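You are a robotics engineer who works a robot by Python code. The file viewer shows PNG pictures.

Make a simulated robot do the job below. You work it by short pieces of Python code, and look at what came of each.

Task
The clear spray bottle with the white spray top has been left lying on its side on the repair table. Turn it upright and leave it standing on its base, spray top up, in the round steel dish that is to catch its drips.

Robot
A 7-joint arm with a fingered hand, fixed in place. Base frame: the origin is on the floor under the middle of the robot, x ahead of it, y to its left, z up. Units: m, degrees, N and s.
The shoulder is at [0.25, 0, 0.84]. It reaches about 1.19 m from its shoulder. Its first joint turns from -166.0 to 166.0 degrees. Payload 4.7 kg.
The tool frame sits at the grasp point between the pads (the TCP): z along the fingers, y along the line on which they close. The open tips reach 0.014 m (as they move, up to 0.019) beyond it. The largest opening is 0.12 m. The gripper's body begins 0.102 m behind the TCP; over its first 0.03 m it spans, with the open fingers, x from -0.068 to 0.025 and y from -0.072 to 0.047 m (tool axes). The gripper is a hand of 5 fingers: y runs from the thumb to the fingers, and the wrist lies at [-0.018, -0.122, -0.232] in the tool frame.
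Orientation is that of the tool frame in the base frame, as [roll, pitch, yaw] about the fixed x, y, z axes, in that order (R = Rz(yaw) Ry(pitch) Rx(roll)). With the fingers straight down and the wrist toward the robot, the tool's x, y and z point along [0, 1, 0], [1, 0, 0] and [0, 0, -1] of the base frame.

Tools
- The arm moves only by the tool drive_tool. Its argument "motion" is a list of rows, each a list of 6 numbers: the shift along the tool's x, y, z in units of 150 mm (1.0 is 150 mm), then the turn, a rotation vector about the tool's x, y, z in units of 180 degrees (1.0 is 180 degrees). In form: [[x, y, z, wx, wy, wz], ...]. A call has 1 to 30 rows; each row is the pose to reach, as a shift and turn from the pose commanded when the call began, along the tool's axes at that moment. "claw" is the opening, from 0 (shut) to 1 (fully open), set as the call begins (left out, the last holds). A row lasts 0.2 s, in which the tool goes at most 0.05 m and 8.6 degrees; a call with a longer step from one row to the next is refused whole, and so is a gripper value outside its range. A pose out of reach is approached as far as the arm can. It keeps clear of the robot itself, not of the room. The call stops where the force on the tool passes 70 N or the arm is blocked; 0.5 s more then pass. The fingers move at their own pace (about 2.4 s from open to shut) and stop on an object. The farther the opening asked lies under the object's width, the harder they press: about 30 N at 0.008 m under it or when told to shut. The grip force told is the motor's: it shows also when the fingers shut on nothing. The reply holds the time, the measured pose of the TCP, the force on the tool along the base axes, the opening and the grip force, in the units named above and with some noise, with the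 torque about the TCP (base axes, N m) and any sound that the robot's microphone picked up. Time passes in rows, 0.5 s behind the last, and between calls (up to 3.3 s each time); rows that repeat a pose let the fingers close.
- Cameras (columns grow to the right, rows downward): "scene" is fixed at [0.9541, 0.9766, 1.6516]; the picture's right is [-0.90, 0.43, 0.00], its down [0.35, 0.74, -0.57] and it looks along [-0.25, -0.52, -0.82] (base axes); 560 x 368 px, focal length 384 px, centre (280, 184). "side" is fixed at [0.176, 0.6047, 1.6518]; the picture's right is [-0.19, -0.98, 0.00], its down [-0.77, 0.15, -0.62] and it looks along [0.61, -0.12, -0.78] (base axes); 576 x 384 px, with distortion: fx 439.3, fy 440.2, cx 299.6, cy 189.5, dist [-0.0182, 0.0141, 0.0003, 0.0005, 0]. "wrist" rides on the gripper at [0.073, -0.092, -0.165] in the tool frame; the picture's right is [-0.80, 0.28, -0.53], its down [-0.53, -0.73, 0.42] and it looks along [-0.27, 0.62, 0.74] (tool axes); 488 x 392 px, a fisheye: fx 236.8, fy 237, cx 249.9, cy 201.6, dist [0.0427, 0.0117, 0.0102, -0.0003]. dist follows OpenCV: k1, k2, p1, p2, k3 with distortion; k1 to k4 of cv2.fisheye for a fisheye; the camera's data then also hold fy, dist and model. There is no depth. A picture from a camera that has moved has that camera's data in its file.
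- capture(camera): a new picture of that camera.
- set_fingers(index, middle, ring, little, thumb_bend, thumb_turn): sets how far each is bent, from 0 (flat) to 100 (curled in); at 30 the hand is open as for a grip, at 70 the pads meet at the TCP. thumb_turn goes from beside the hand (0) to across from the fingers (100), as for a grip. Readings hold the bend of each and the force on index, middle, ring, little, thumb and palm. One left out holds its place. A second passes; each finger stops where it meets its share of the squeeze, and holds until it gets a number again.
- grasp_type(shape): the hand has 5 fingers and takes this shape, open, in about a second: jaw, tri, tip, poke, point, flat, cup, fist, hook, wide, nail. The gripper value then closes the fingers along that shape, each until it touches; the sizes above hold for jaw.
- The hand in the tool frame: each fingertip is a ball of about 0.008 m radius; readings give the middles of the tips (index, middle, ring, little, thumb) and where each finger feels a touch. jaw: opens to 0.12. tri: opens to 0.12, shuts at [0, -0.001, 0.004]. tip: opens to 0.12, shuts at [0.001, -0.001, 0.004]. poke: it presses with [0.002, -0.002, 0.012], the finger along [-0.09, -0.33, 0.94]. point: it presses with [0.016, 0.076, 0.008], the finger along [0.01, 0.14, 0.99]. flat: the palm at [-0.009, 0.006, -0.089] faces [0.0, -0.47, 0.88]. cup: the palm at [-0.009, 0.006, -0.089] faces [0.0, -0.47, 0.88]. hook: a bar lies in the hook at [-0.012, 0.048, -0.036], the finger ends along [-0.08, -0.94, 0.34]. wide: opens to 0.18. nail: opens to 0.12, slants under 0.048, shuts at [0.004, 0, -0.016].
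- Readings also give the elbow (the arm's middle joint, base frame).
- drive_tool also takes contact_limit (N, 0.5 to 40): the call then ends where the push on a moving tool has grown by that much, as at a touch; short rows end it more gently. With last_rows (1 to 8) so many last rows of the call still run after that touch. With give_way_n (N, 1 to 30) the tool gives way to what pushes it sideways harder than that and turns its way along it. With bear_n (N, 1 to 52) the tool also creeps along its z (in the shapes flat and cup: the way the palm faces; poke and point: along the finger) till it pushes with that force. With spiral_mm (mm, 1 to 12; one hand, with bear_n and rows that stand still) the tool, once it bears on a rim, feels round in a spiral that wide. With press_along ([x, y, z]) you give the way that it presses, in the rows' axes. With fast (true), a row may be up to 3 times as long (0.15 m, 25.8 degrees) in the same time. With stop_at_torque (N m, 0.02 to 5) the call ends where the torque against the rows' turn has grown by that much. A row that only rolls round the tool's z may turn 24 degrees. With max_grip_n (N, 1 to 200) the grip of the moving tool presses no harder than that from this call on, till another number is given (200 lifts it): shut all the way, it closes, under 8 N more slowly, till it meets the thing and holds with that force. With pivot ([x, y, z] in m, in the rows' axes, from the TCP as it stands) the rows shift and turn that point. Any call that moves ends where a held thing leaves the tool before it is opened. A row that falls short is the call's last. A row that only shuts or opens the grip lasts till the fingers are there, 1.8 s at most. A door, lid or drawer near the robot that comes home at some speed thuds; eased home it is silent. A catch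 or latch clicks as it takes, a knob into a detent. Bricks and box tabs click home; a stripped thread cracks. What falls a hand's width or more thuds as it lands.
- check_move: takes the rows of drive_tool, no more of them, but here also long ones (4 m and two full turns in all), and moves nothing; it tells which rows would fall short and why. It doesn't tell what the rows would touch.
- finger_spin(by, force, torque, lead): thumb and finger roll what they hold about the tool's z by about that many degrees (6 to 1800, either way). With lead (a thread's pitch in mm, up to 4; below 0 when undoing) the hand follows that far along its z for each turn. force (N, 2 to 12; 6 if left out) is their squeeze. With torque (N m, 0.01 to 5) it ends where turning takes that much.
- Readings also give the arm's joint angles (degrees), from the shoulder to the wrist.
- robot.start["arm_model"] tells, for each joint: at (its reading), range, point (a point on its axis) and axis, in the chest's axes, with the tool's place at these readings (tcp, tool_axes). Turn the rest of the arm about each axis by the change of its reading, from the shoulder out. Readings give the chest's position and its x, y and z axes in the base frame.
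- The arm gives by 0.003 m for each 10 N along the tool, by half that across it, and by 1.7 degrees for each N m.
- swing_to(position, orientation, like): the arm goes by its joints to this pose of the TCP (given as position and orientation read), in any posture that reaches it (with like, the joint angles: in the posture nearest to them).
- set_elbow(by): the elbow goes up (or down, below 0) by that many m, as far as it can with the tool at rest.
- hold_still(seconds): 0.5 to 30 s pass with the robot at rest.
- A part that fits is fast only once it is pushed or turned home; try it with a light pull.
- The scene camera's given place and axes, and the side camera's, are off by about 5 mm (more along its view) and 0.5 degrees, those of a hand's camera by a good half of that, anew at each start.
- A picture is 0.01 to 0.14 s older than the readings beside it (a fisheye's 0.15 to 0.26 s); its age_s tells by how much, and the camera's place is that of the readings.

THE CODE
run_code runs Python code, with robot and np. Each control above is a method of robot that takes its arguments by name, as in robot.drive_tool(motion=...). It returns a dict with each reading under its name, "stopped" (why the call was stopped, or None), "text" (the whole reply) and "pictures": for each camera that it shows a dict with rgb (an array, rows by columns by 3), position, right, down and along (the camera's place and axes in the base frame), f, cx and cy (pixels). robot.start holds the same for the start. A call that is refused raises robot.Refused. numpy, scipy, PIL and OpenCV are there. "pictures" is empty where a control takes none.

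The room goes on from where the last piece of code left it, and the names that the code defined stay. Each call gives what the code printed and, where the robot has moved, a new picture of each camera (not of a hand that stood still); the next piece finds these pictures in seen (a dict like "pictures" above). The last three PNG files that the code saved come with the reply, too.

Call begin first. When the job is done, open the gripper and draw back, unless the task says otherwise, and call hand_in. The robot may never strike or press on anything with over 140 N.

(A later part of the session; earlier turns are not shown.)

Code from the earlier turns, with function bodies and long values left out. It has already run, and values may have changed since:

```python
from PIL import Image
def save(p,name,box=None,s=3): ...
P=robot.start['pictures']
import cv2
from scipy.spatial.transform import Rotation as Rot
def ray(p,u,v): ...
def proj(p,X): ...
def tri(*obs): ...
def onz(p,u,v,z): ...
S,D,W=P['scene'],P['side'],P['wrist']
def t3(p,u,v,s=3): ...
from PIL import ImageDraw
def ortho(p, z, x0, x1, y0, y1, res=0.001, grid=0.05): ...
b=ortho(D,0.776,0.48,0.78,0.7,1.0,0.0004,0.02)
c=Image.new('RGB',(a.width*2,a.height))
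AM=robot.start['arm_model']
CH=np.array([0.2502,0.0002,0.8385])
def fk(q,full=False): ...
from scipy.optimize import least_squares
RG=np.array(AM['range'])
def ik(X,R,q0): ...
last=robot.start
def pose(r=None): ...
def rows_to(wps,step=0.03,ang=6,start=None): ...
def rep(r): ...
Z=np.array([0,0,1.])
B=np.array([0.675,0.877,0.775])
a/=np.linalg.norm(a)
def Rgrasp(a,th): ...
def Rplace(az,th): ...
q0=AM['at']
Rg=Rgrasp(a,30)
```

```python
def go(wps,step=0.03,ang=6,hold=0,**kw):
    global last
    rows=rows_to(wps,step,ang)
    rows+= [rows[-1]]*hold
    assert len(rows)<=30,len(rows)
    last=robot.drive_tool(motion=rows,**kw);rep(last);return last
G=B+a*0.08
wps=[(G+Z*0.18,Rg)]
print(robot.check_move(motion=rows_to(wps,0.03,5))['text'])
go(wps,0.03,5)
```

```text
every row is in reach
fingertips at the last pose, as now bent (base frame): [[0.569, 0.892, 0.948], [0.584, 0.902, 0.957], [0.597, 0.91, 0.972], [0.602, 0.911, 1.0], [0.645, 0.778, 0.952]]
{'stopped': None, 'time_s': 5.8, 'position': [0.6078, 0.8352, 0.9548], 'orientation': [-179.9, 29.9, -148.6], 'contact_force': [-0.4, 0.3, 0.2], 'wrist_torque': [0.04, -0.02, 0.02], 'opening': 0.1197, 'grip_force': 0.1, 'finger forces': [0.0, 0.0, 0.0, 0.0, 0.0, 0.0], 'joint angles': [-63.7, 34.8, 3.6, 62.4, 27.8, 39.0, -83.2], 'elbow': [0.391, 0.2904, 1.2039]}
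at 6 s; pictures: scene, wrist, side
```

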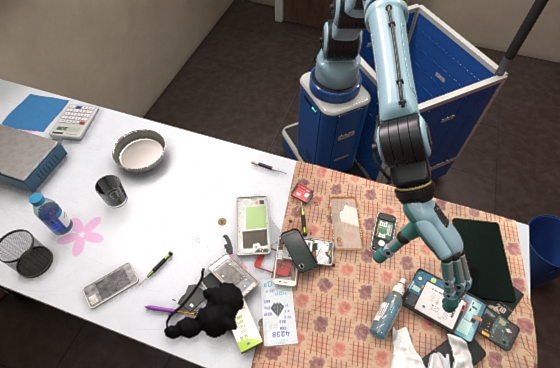

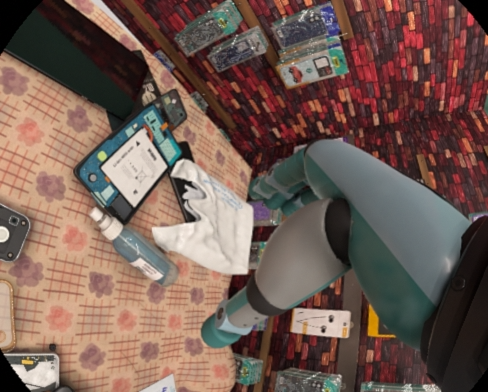

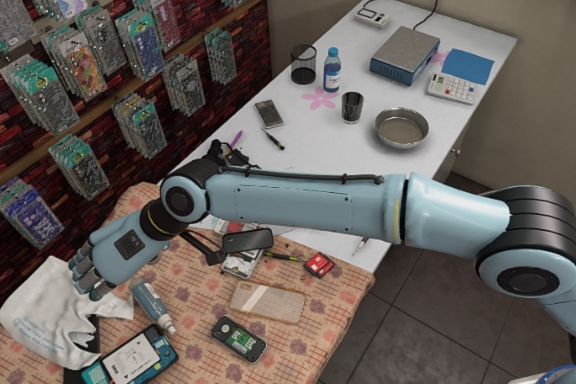

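```python
H1=dict(seen)
def tips(r=None):
    r=r or last;p,R=pose(r);return np.array(r['fingertips'])@R.T+p
def mark(p,pts,box,s,col=(255,0,0)):
    im=Image.fromarray(p['rgb']).crop(box);im=im.resize((im.width*s,im.height*s),Image.BICUBIC);d=ImageDraw.Draw(im)
    if pts is not None:
        for u,v in proj(p,np.array(pts)):
            u=(u+.5-box[0])*s;v=(v+.5-box[1])*s;d.ellipse([u-3,v-3,u+3,v+3],outline=col)
    return im
def cat(*ims):
    c=Image.new('RGB',(sum(i.width for i in ims),max(i.height for i in ims)));x=0
    for i in ims: c.paste(i,(x,0));x+=i.width
    return c
ax=[B+a*s for s in (0,0.04,0.08,0.105,0.154)]
cat(mark(seen['scene'],list(tips())+ax,(360,220,490,350),6),mark(seen['side'],list(tips())+ax,(55,220,185,350),6)).save('a.png')
mark(seen['wrist'],list(tips())+ax,(60,130,320,360),5).save('b.png')
last=robot.grasp_type(shape='tri');print(last['text'])
last=robot.drive_tool(motion=[[0]*6]*3,claw=0.55);print(last['text'])
```

```text
time_s: 6.7
position: [0.6075, 0.8353, 0.9546]
orientation: [180.0, 29.9, -148.7]
contact_force: [0.4, -1.2, 0.9]
wrist_torque: [-0.02, 0.03, 0.01]
opening: 0.1189
grip_force: 0.1
shape: tri
bend: [31.0, 30.0, 92.0, 93.0, 31.0, 97.0]
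finger forces: [0.1, 0.0, 0.1, 0.1, 0.1, 0.0]
fingertips: [[0.0103, 0.0681, 0.0039], [-0.01, 0.0679, 0.0048], [-0.0294, -0.0091, -0.0613], [-0.0425, -0.011, -0.0668], [-0.0002, -0.0695, 0.0022]]
joint angles: [-63.7, 34.8, 3.6, 62.4, 27.8, 39.0, -83.2]
elbow: [0.391, 0.2904, 1.2039]
chest position: [0.2502, 0.0004, 0.8385]
chest axes: [[1.0, 0.0, -0.0001], [0.0, 1.0, -0.0002], [0.0001, 0.0002, 1.0]]
time_s: 8.7
position: [0.6076, 0.8354, 0.9545]
orientation: [-179.9, 29.9, -148.6]
contact_force: [0.1, 0.7, 0.2]
mean force: [0.01, -0.12, 0.15]
wrist_torque: [0.02, -0.02, -0.01]
opening: 0.066
grip_force: 0.1
shape: tri
bend: [48.0, 48.0, 95.0, 96.0, 49.0, 100.0]
finger forces: [0.0, 0.1, 0.0, 0.0, 0.0, 0.0]
fingertips: [[0.0101, 0.041, 0.005], [-0.0097, 0.041, 0.0049], [-0.0303, -0.0077, -0.0647], [-0.0429, -0.0096, -0.0729], [0.0001, -0.0419, 0.0028]]
joint angles: [-63.7, 34.8, 3.6, 62.4, 27.8, 39.0, -83.2]
elbow: [0.391, 0.2904, 1.2039]
joints allow a turn about the tool's z of: [30.0, -40.0]
chest position: [0.2502, 0.0004, 0.8385]
chest axes: [[1.0, 0.0, -0.0001], [0.0, 1.0, -0.0002], [0.0001, 0.0002, 1.0]]
at 9 s; pictures: scene, wrist, side, a.png, b.png
```

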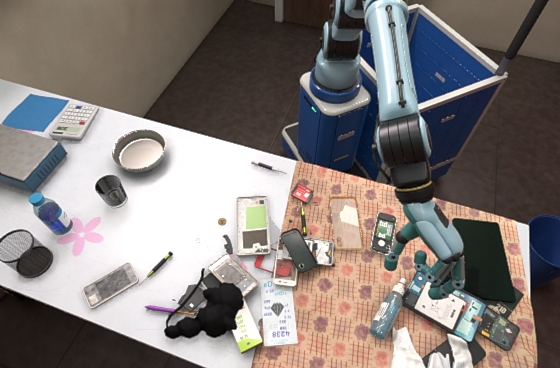

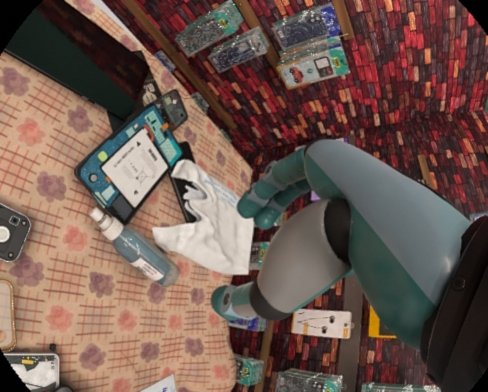

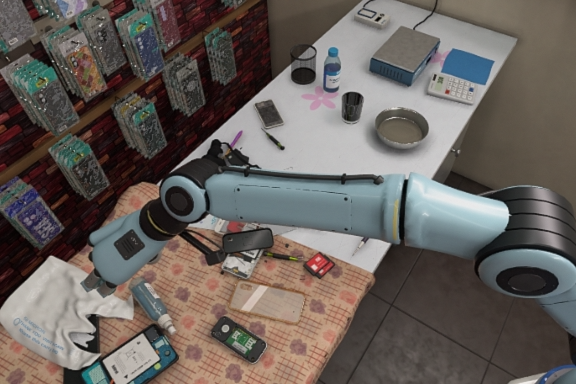

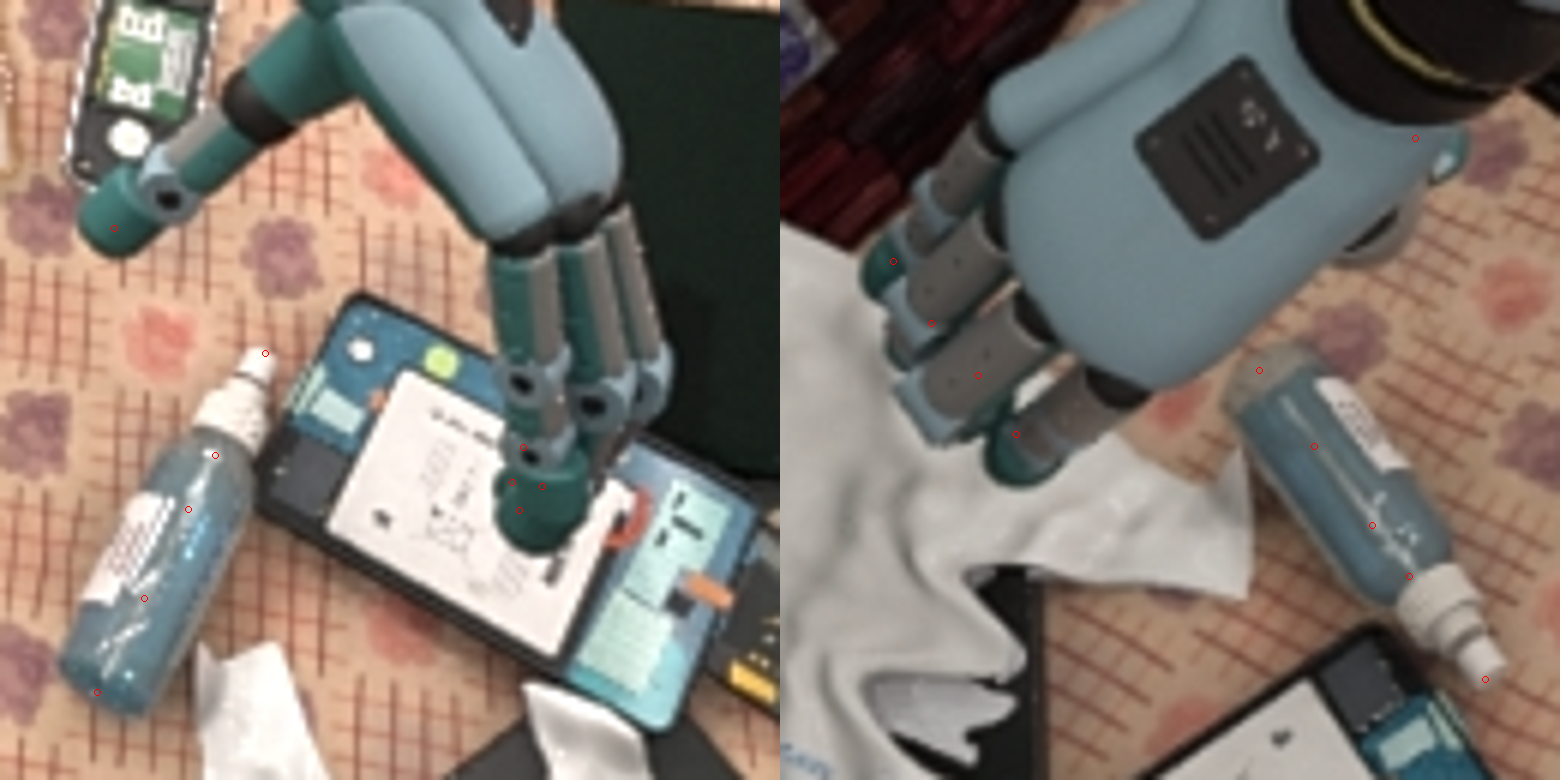

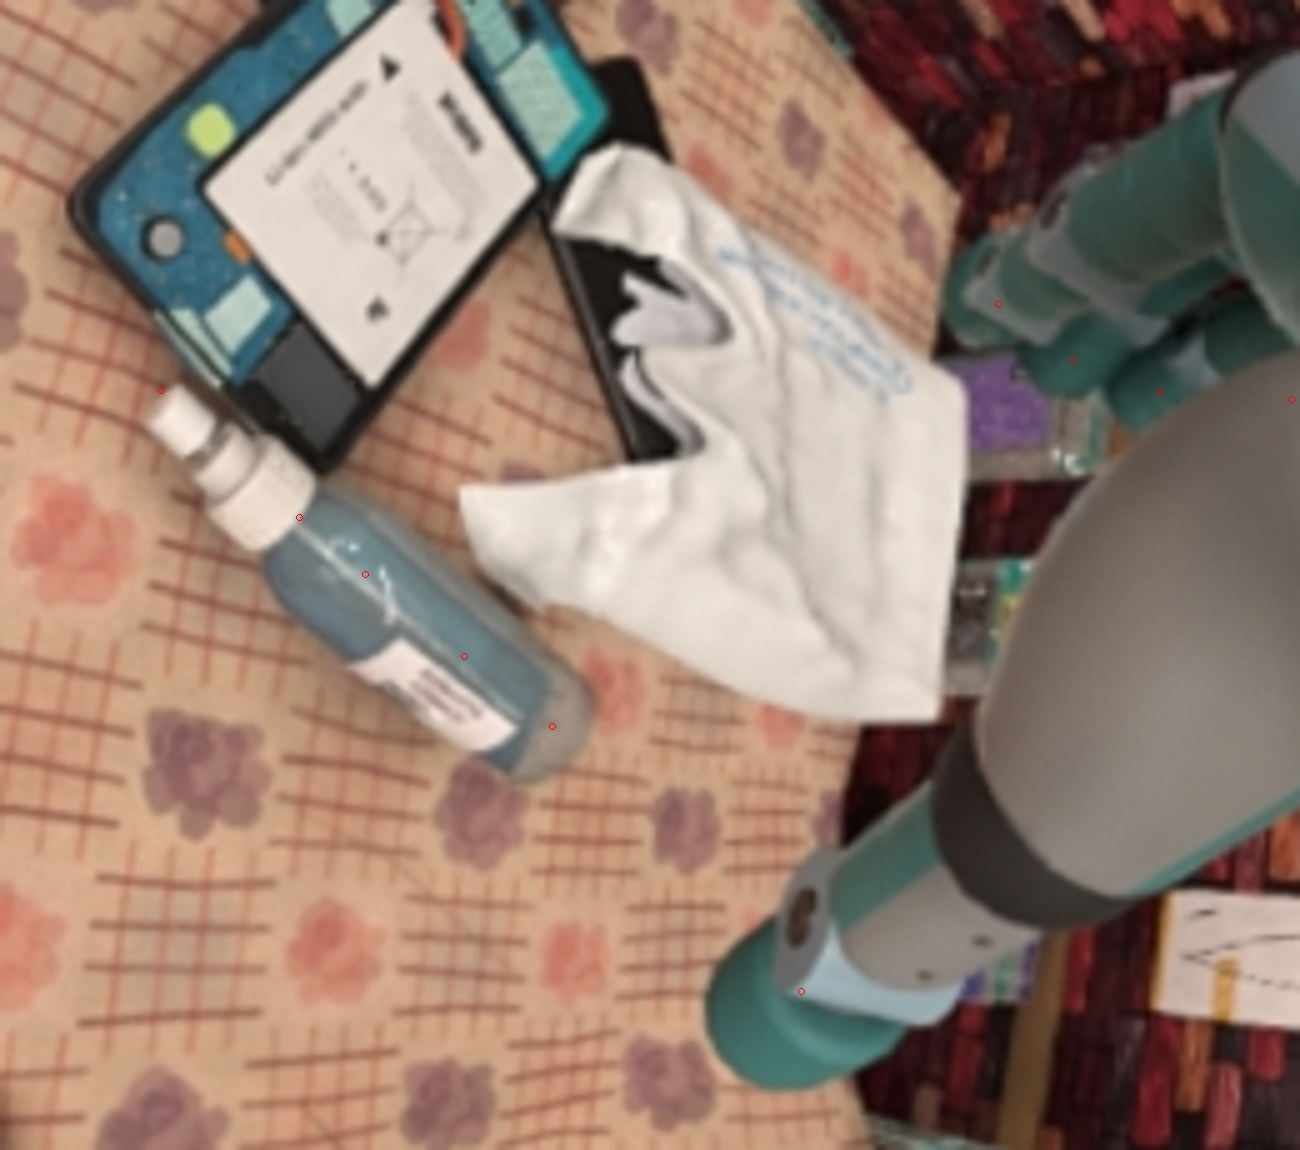

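```python
def pc(p,u,v,box,s): return (p,(u+.5)/s-.5+box[0],(v+.5)/s-.5+box[1])
bS=(350,250);bD=(100,250);bW=(60,130)
n=np.cross(Z,a)*-1; n=Rg[:,1]
for nm,(s_,d_,w_) in dict(bag2=((560,772),(328,697),(461,488)),bag1=((433,772),(318,445),(540,610)),tip=((533,288),(733,828),(166,405)),lab=((292,708),(443,338),(517,735)),green=((835,303),None,(211,130))).items():
    o=[pc(S,*s_,bS,10),pc(H1['wrist'],*w_,bW,5)]
    if d_: o.append(pc(D,*d_,bD,10))
    X,e=tri(*o);print(nm,X,e,'s,n',round((X-B)@a,4),round((X-B)@n,4))
cat(mark(S,None,(100,115,180,185),10),mark(D,None,(362,95,442,165),10)).save('a.png')
go([(G+Z*0.075,Rg)],0.02,claw=0.5)
```

```text
bag2 [0.5989 0.887  0.7544] [0.002, 0.0023, 0.0028] s,n 0.0599 0.048
bag1 [0.6368 0.8788 0.7881] [0.0015, 0.001, 0.0017] s,n 0.0317 0.0213
tip [0.5455 0.7964 0.7749] [0.0005, 0.0018, 0.0014] s,n 0.1525 -0.0018
lab [0.6592 0.8535 0.7914] [0.003, 0.0036, 0.0025] s,n 0.0257 -0.0119
green [0.4838 0.8296 0.7755] [0.0011, 0.0011] s,n 0.1881 0.0585
{'stopped': None, 'time_s': 10.4, 'position': [0.6075, 0.8379, 0.8487], 'orientation': [-179.9, 29.9, -148.6], 'contact_force': [-0.1, 0.0, -0.9], 'wrist_torque': [0.02, 0.0, 0.0], 'opening': 0.059, 'grip_force': 0.0, 'finger forces': [0.0, 0.0, 0.0, 0.0, 0.0, 0.1], 'joint angles': [-63.8, 34.9, 10.0, 67.1, 36.4, 29.5, -93.5], 'elbow': [0.3997, 0.3062, 1.1837]}
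at 10 s; pictures: scene, wrist, side, a.png
```

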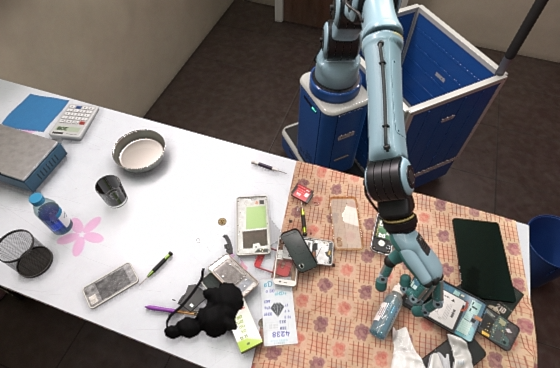

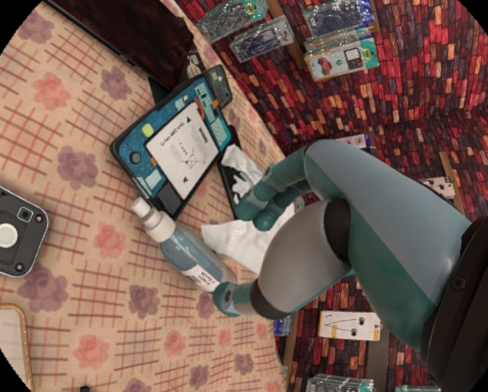

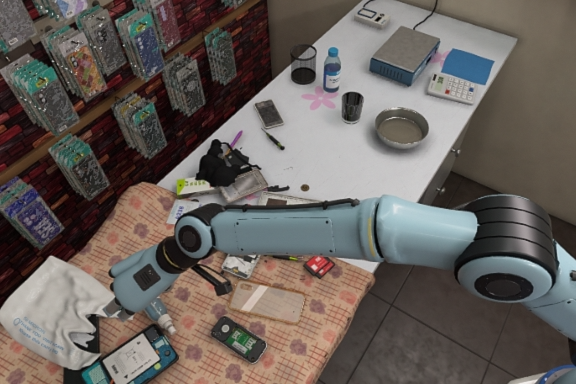

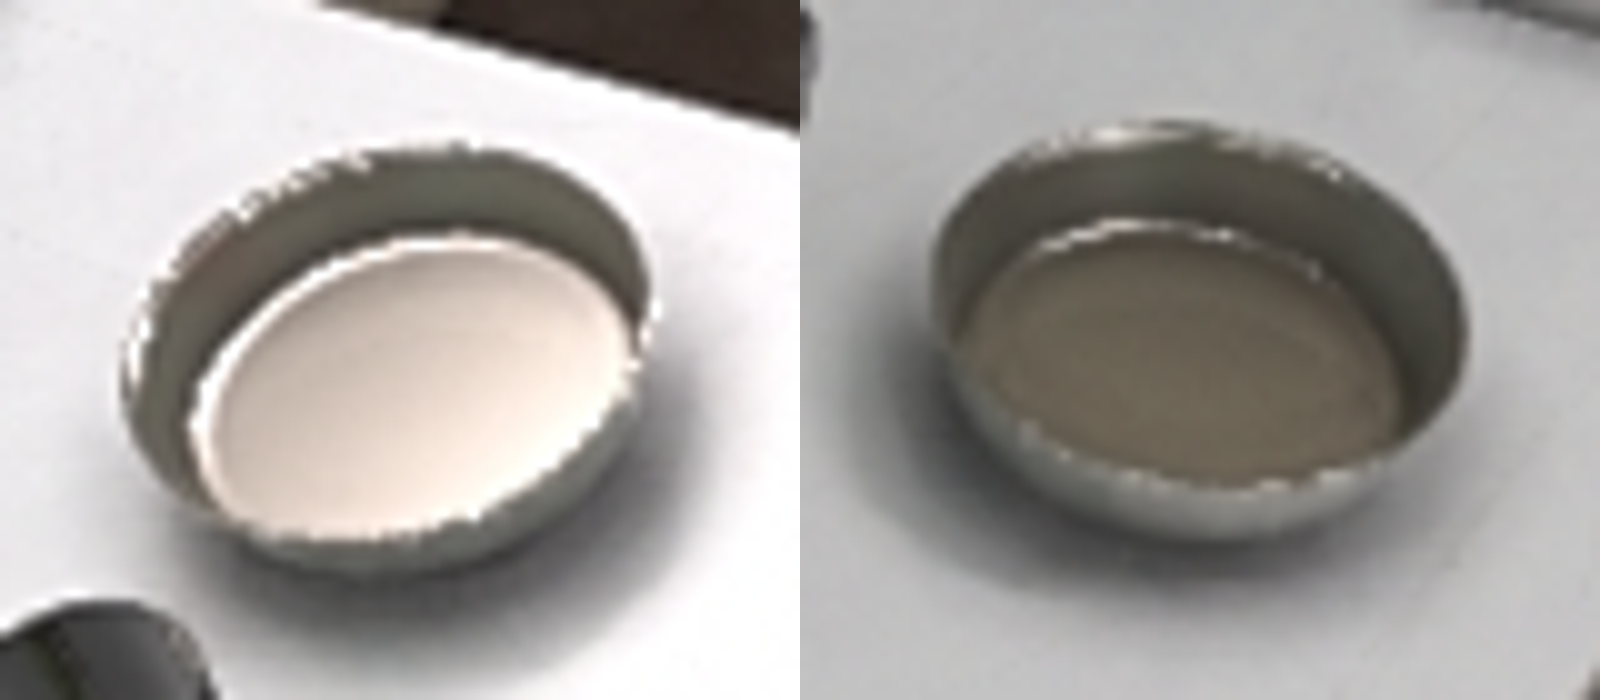

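```python
H2=dict(seen)
rs=[(124,370),(160,285),(250,203),(350,158),(460,147),(580,180),(645,260),(655,310),(620,385),(540,465),(440,527),(330,540),(220,522),(150,455)]
rd=[(930,280),(960,200),(1040,142),(1150,122),(1280,145),(1400,210),(1462,300),(1455,385),(1370,462),(1240,490),(1120,470),(1020,425),(955,355)]
ob=[pc(S,u,v,(100,115),10) for u,v in rs]+[pc(D,u-800,v,(362,95),10) for u,v in rd]
s=least_squares(lambda x:[np.linalg.norm(onz(p,u,v,x[2])[:2]-x[:2])-x[3] for p,u,v in ob],[1.017,.148,.79,.07]);print(s.x,np.abs(s.fun).max())
DC=s.x.copy()
def cyl(B,a,r=0.019):
    a=a/np.linalg.norm(a);u=np.cross(a,[0.3,0.1,1.] if abs(a[2])<.8 else [1,0,0]);u/=np.linalg.norm(u);v=np.cross(a,u)
    return [B+a*s+rr*(np.cos(t)*u+np.sin(t)*v) for s,rr in ((0.003,r),(0.045,r),(0.09,r),(0.118,0.0125),(0.152,0.007)) for t in np.arange(0,6.28,0.39)]
cat(mark(H2['wrist'],cyl(B,a),(110,170,280,330),5),mark(H1['wrist'],cyl(B,a),(70,180,210,310),6)).save('a.png')
cat(mark(S,cyl(B,a),(350,260,440,350),9),mark(D,cyl(B,a),(110,260,200,350),9)).save('b.png')
```

```text
[1.0145 0.1497 0.7985 0.0743] 0.005495639291735729
at 10 s; pictures: a.png, b.png
```

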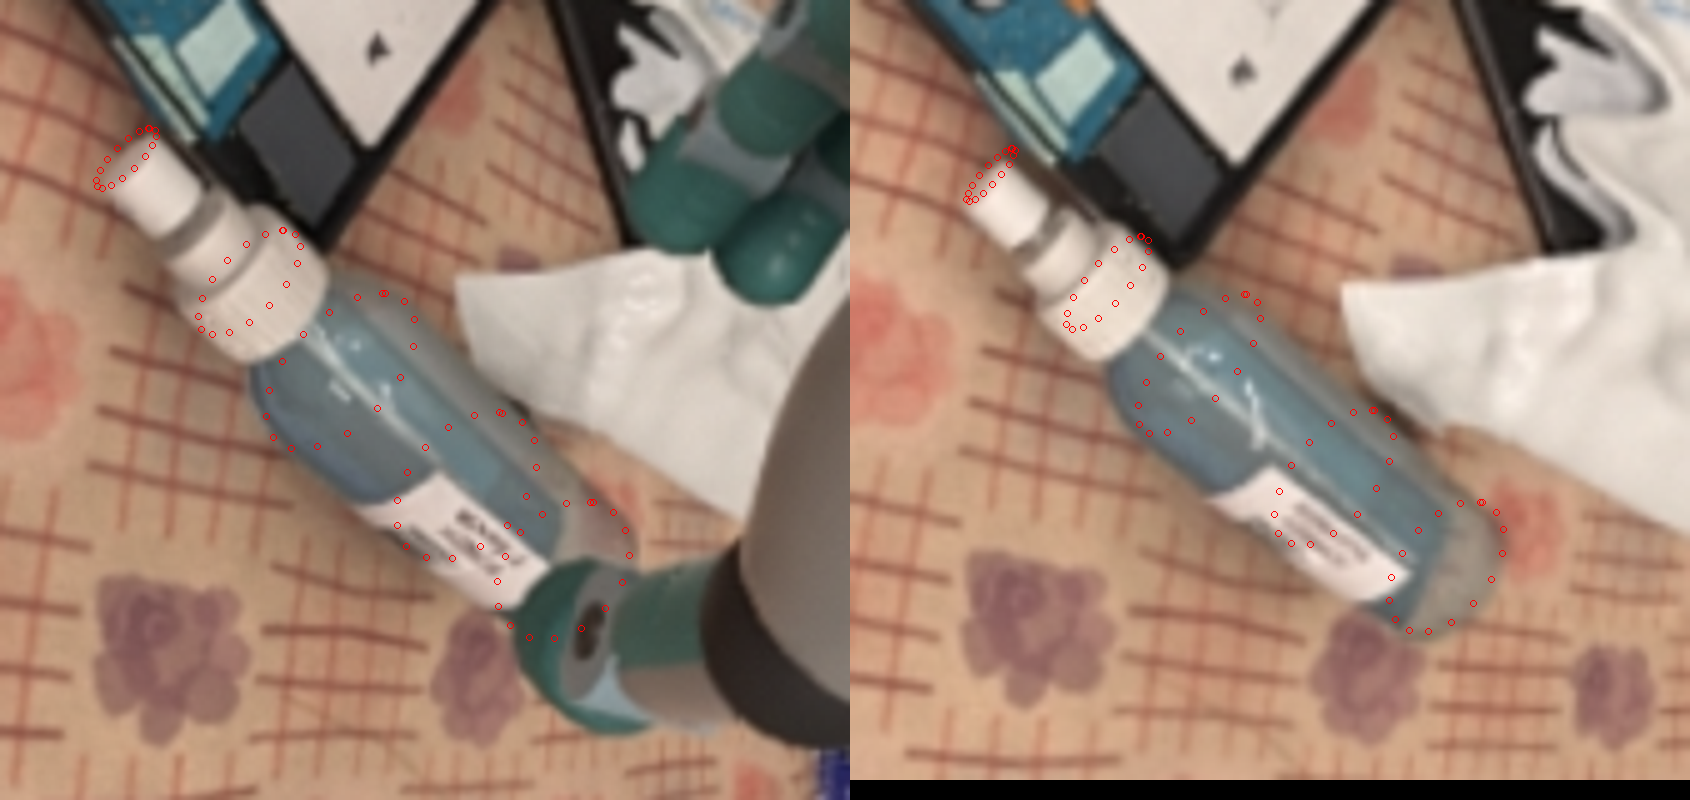

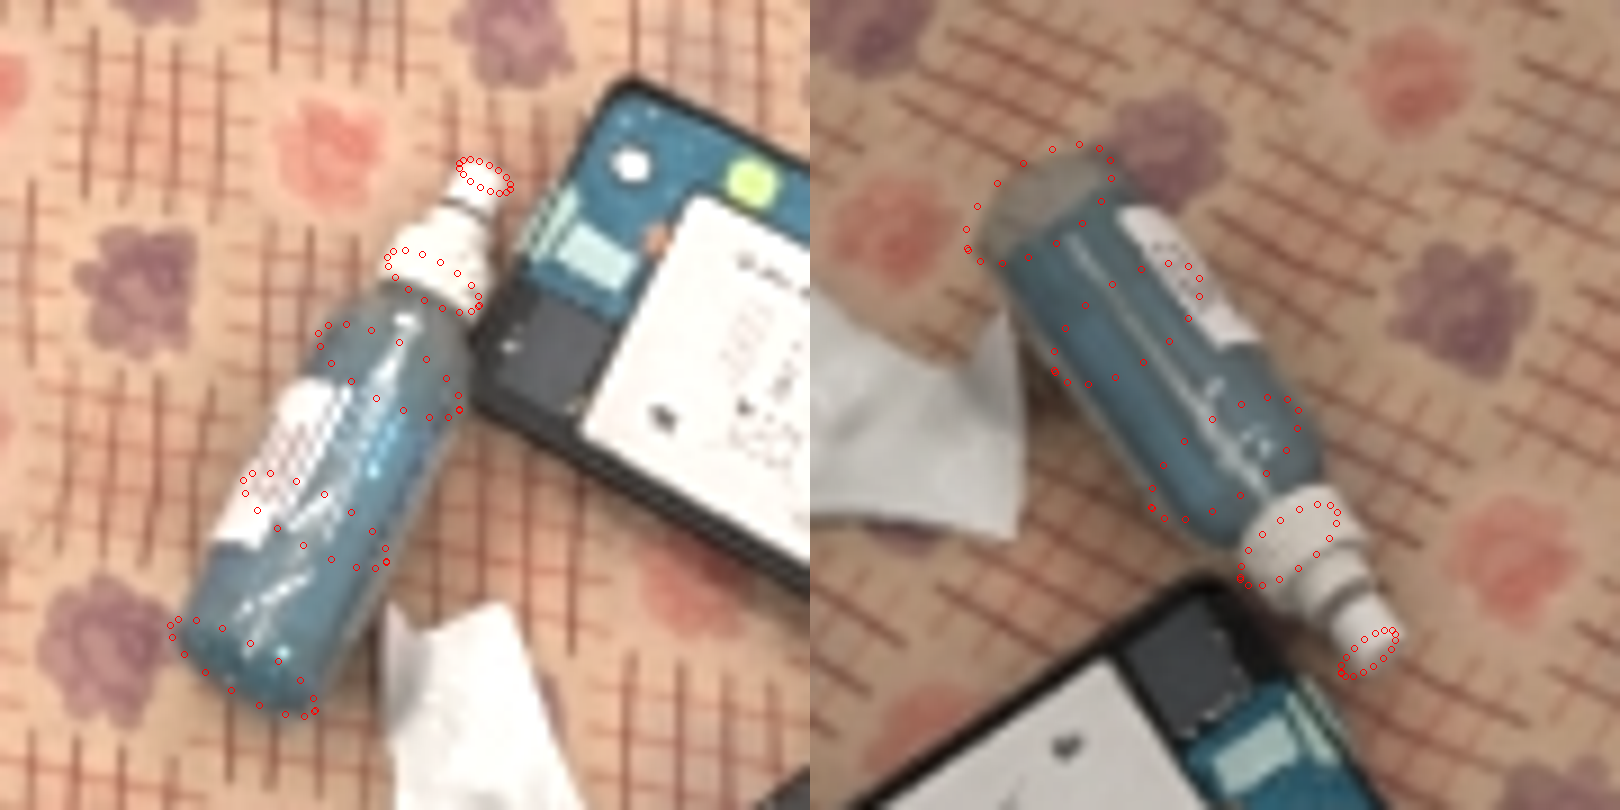

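```python
B=B-n*0.0015;B[2]=0.7745
G=B+a*0.077-n*0.001;G[2]=0.7765
go([(G+Z*0.04,Rg)],0.015)
go([(G,Rg)],0.005,contact_limit=4)
print(tips(),G)
H3={c:robot.capture(camera=c)['pictures'][c] for c in ('wrist','scene')}
cat(mark(H3['wrist'],None,(120,150,320,350),5),mark(H3['scene'],None,(350,250,450,350),8)).save('a.png')
```

```text
{'stopped': None, 'time_s': 11.5, 'position': [0.6085, 0.8341, 0.8171], 'orientation': [179.8, 30.1, -149.4], 'contact_force': [-0.5, 0.4, -0.9], 'wrist_torque': [0.0, 0.0, 0.0], 'opening': 0.059, 'grip_force': 0.1, 'finger forces': [0.0, 0.0, 0.0, 0.0, 0.0, 0.1], 'joint angles': [-63.6, 34.6, 12.7, 68.3, 40.9, 26.2, -98.5], 'elbow': [0.4037, 0.3096, 1.1774]}
{'stopped': "stopped in row 9: the force on the tool changed by as much as was asked; the commanded pose now lies on the row's line, as far along as the tool got", 'time_s': 14.2, 'position': [0.6121, 0.8357, 0.7799], 'orientation': [179.7, 30.3, -148.8], 'contact_force': [-0.2, -0.4, 1.7], 'wrist_torque': [0.08, 0.04, 0.01], 'opening': 0.0593, 'grip_force': 0.2, 'finger forces': [1.8, 0.1, 0.0, 0.0, 0.0, 0.0], 'joint angles': [-63.4, 35.3, 15.7, 67.6, 46.4, 24.4, -104.8], 'elbow': [0.4121, 0.3197, 1.1578]}
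[[0.5865 0.8654 0.7706]
 [0.6016 0.8742 0.7808]
 [0.6101 0.825  0.8517]
 [0.6172 0.828  0.8654]
 [0.6338 0.8032 0.7764]] [0.6104 0.835  0.7765]
at 14 s; pictures: scene, wrist, side, a.png
```

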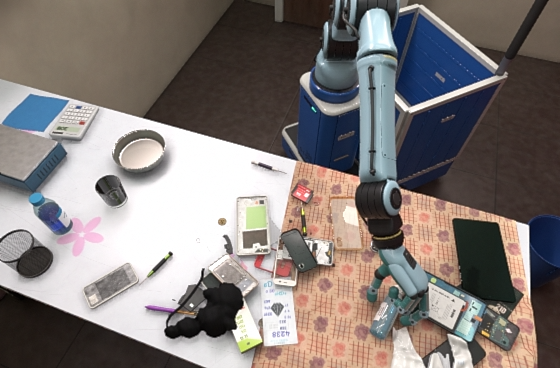

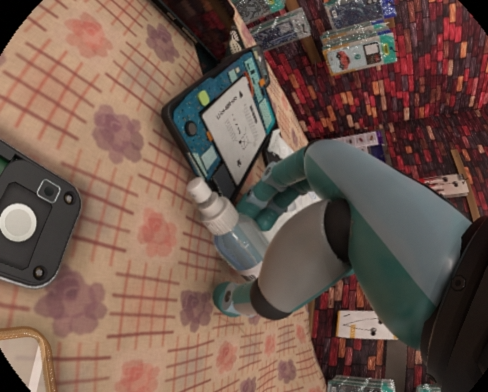

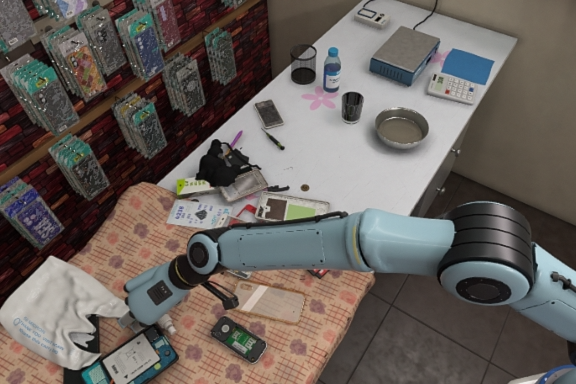

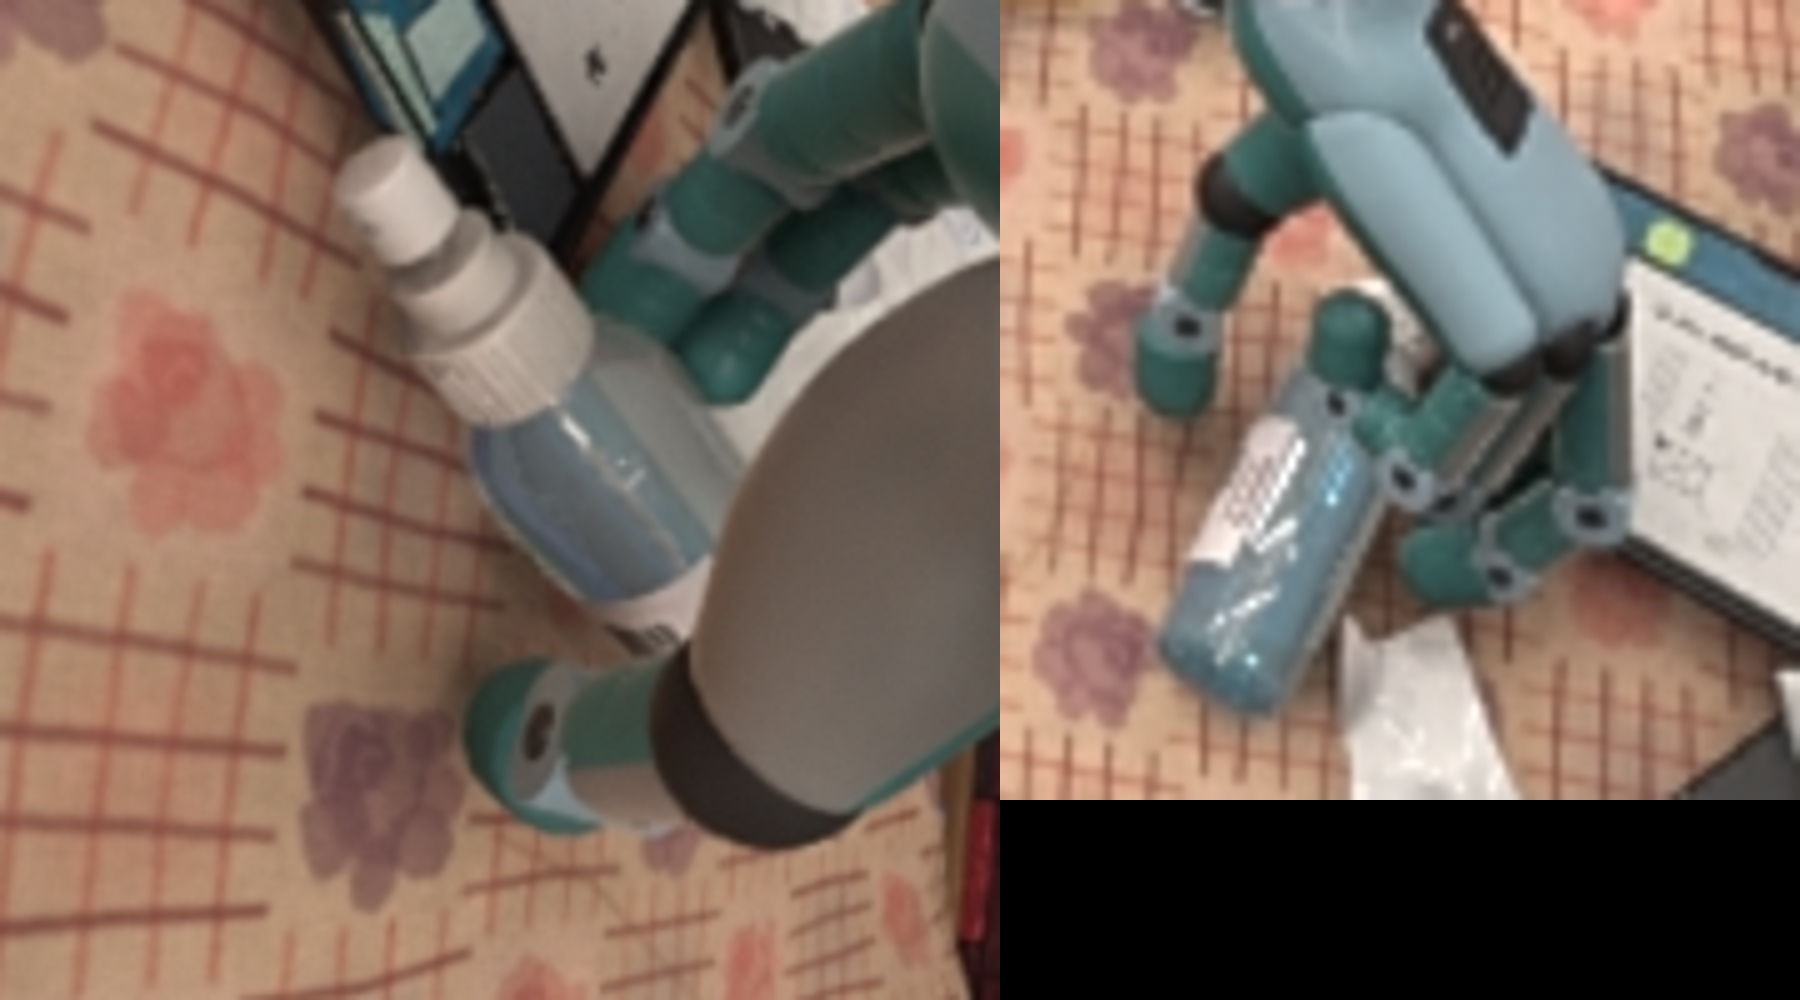

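```python
print(last['text'])
last=robot.hold_still(seconds=0.5);print(last['text'])
# table height from cloth features seen by the wrist camera at two heights and the fixed cameras
for nm,o in dict(pink=[pc(H3['wrist'],188,415,(120,150),5),pc(H1['wrist'],75,540,bW,5),pc(S,368,270,bS,10),pc(D,882,720,bD,10)],
 purple=[pc(H3['wrist'],378,795,(120,150),5),pc(H1['wrist'],207,770,bW,5),pc(S,155,422,bS,10),pc(D,825,442,bD,10)]).items():
    print(nm,*tri(*o),*tri(*o[:2]),*tri(*o[2:]))
```

```text
time_s: 14.2
position: [0.6121, 0.8357, 0.7799]
orientation: [179.7, 30.3, -148.8]
contact_force: [-0.2, -0.4, 1.7]
wrist_torque: [0.08, 0.04, 0.01]
opening: 0.0593
grip_force: 0.2
shape: tri
bend: [50.0, 50.0, 95.0, 96.0, 50.0, 100.0]
finger forces: [1.8, 0.1, 0.0, 0.0, 0.0, 0.0]
fingertips: [[0.0103, 0.0387, 0.0049], [-0.0099, 0.0383, 0.005], [-0.03, -0.0078, -0.0657], [-0.0435, -0.0088, -0.0737], [0.0003, -0.0391, 0.0037]]
touch: [[0.0159, 0.0397, 0.0144], -, -, -, -]
joint angles: [-63.4, 35.3, 15.7, 67.6, 46.4, 24.4, -104.8]
elbow: [0.4121, 0.3197, 1.1578]
joints allow a turn about the tool's z of: [190.0, -80.0]
chest position: [0.2502, 0.0003, 0.8385]
chest axes: [[1.0, -0.0001, -0.0001], [0.0001, 1.0, -0.0001], [0.0001, 0.0001, 1.0]]
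stopped in row 9: the force on the tool changed by as much as was asked; the commanded pose now lies on the row's line, as far along as the tool got
time_s: 14.7
position: [0.6119, 0.8358, 0.7799]
orientation: [179.7, 30.3, -148.8]
contact_force: [-0.1, -0.7, 1.3]
mean force: [0.7, 0.2, 1.15]
wrist_torque: [0.05, 0.0, -0.02]
opening: 0.0596
grip_force: 0.1
shape: tri
bend: [50.0, 50.0, 95.0, 96.0, 50.0, 100.0]
finger forces: [1.7, 0.0, 0.1, 0.0, 0.0, 0.0]
fingertips: [[0.0103, 0.0387, 0.0049], [-0.0099, 0.0383, 0.005], [-0.03, -0.0078, -0.0657], [-0.0435, -0.0088, -0.0737], [0.0003, -0.0391, 0.0037]]
touch: [[0.015, 0.0396, 0.0133], -, -, -, -]
joint angles: [-63.4, 35.3, 15.7, 67.6, 46.3, 24.4, -104.7]
elbow: [0.4121, 0.3197, 1.1578]
chest position: [0.2502, 0.0003, 0.8385]
chest axes: [[1.0, -0.0001, -0.0001], [0.0001, 1.0, -0.0001], [0.0001, 0.0001, 1.0]]
pink [0.5698 0.7704 0.7564] [0.0018, 0.0014, 0.0009, 0.0019] [0.5696 0.7699 0.7589] [0.0014, 0.0014] [0.5697 0.7699 0.7546] [0.0011, 0.0011]
purple [0.6371 0.7802 0.7554] [0.0013, 0.0018, 0.0007, 0.0018] [0.6381 0.7811 0.7549] [0.0013, 0.0013] [0.6365 0.7798 0.7532] [0.0007, 0.0007]
at 15 s; pictures: scene, wrist, side
```

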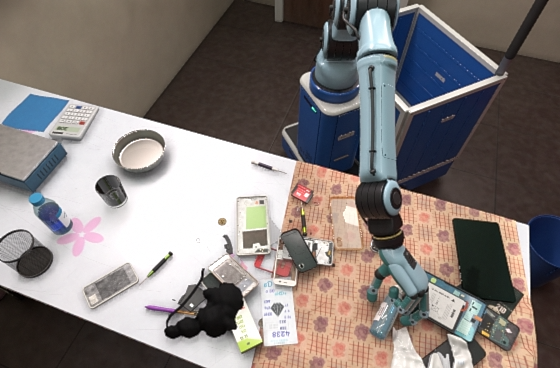

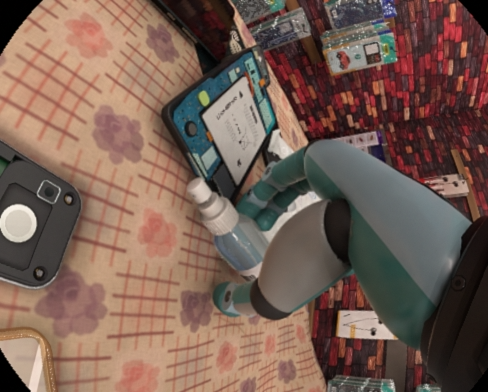

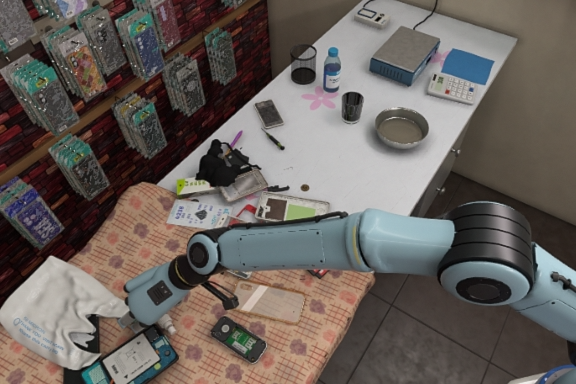

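```python
p,R=pose()
go([(p+Z*0.0018,R)],0.005)
last=robot.drive_tool(motion=[[0]*6]*8,claw=0.0,max_grip_n=7);print(last['text'])
last=robot.drive_tool(motion=[[0]*6]*5,claw=0.0,max_grip_n=16);print(last['text'])
def snap(*cs): return {c:robot.capture(camera=c)['pictures'][c] for c in cs}
H4=snap('wrist','scene')
cat(mark(H4['wrist'],None,(120,150,320,350),4),mark(H4['scene'],None,(350,250,450,350),8)).save('a.png')
```

```text
{'stopped': None, 'time_s': 15.5, 'position': [0.6103, 0.8368, 0.7817], 'orientation': [179.8, 30.2, -148.9], 'contact_force': [0.6, 0.3, -0.2], 'wrist_torque': [-0.02, -0.01, -0.01], 'opening': 0.0601, 'grip_force': 0.0, 'finger forces': [0.1, 0.0, 0.0, 0.1, 0.0, 0.1], 'joint angles': [-63.4, 35.3, 15.5, 67.6, 45.8, 24.6, -104.2], 'elbow': [0.4139, 0.3198, 1.1606]}
time_s: 18.3
position: [0.6105, 0.8367, 0.7818]
orientation: [179.8, 30.3, -148.8]
contact_force: [-0.4, 0.5, 0.3]
mean force: [-0.08, 0.04, -0.03]
wrist_torque: [0.05, -0.03, -0.03]
opening: 0.0341
grip_force: 7.4
shape: tri
bend: [60.0, 59.0, 100.0, 100.0, 58.0, 100.0]
finger forces: [3.0, 3.8, 0.0, 0.0, 6.4, 0.0]
fingertips: [[0.0107, 0.0237, 0.005], [-0.0101, 0.024, 0.0044], [-0.0303, -0.006, -0.0773], [-0.0435, -0.0065, -0.0838], [-0.0006, -0.0273, 0.0029]]
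touch: [[0.0096, 0.0176, 0.0028], [-0.0086, 0.0179, 0.0055], -, -, [-0.0011, -0.0215, 0.0017]]
joint angles: [-63.4, 35.3, 15.5, 67.6, 45.8, 24.5, -104.3]
elbow: [0.4139, 0.3198, 1.1606]
joints allow a turn about the tool's z of: [190.0, -80.0]
chest position: [0.2502, 0.0004, 0.8385]
chest axes: [[1.0, 0.0, -0.0001], [0.0, 1.0, -0.0002], [0.0001, 0.0002, 1.0]]
time_s: 19.4
position: [0.6105, 0.8368, 0.7819]
orientation: [179.8, 30.3, -148.8]
contact_force: [-0.3, 0.9, 0.7]
mean force: [0.08, -0.03, 0.08]
wrist_torque: [-0.01, -0.02, -0.01]
opening: 0.0324
grip_force: 16.3
shape: tri
bend: [60.0, 60.0, 100.0, 100.0, 58.0, 100.0]
finger forces: [7.6, 8.7, 0.0, 0.1, 15.0, 0.1]
fingertips: [[0.01, 0.0226, 0.005], [-0.0101, 0.024, 0.0044], [-0.0299, -0.0052, -0.0787], [-0.0435, -0.0061, -0.0844], [0.0011, -0.0268, 0.0024]]
touch: [[0.0098, 0.0185, 0.0033], [-0.0086, 0.0183, 0.0058], -, -, [-0.0011, -0.0199, 0.0023]]
joint angles: [-63.4, 35.3, 15.5, 67.6, 45.8, 24.5, -104.3]
elbow: [0.4139, 0.3198, 1.1606]
joints allow a turn about the tool's z of: [190.0, -80.0]
chest position: [0.2502, 0.0004, 0.8385]
chest axes: [[1.0, 0.0, -0.0001], [0.0, 1.0, -0.0002], [0.0001, 0.0002, 1.0]]
at 19 s; pictures: scene, wrist, side, a.png
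```

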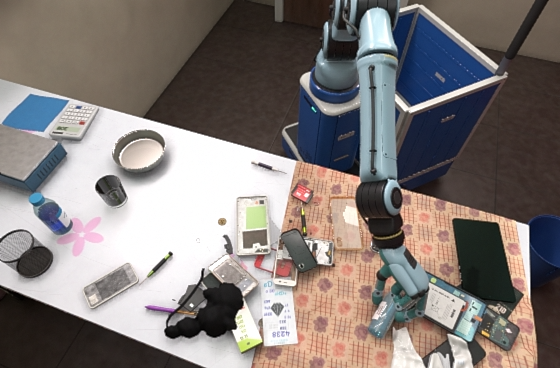

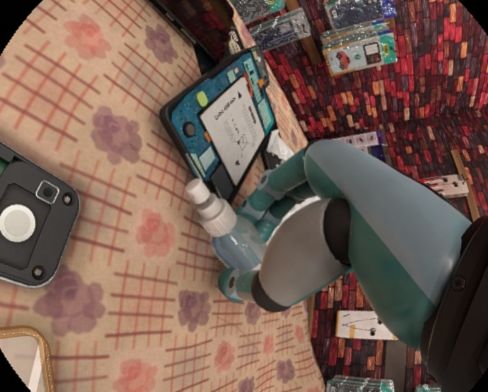

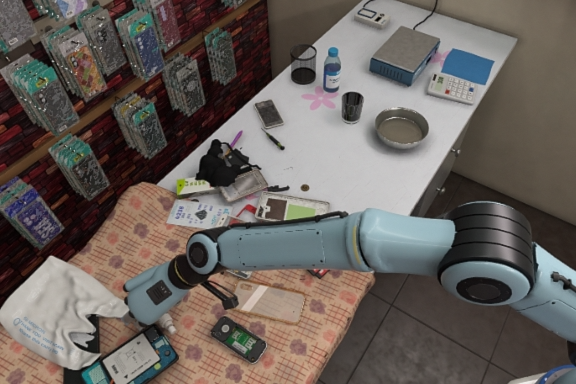

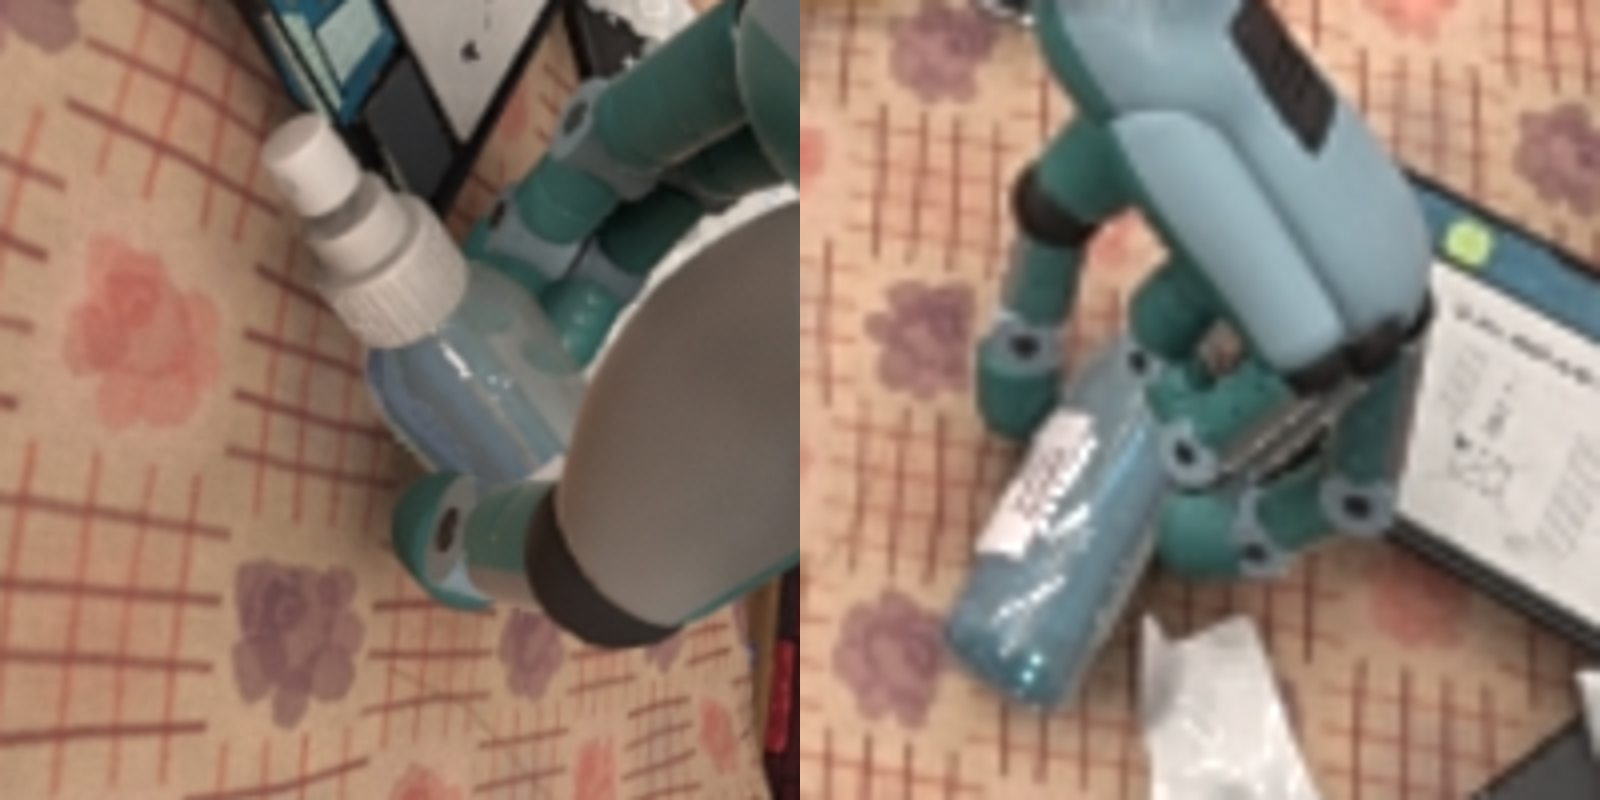

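```python
pG,RG_=pose()
go([(pG+Z*0.03,RG_)],0.006,hold=3);print(last.get('mean force'),last.get('touch'))
H5=snap('wrist','scene')
cat(mark(H5['wrist'],None,(120,150,320,350),4),mark(H5['scene'],None,(350,250,450,350),8)).save('a.png')
```

```text
{'stopped': None, 'time_s': 21.3, 'position': [0.6128, 0.8352, 0.8135], 'orientation': [179.8, 30.3, -148.8], 'contact_force': [-0.3, -0.2, 0.5], 'wrist_torque': [0.0, 0.0, -0.02], 'opening': 0.0328, 'grip_force': 15.5, 'finger forces': [7.5, 8.2, 0.1, 0.0, 14.8, 0.1], 'joint angles': [-63.4, 34.7, 13.6, 67.4, 41.8, 26.5, -99.8], 'elbow': [0.4051, 0.3145, 1.1716]}
[-0.25, -0.15, -0.59] [[0.0083, 0.0181, 0.0023], [-0.009, 0.0186, 0.0058], None, None, [-0.0008, -0.0202, 0.0023]]
at 21 s; pictures: scene, wrist, side, a.png
```

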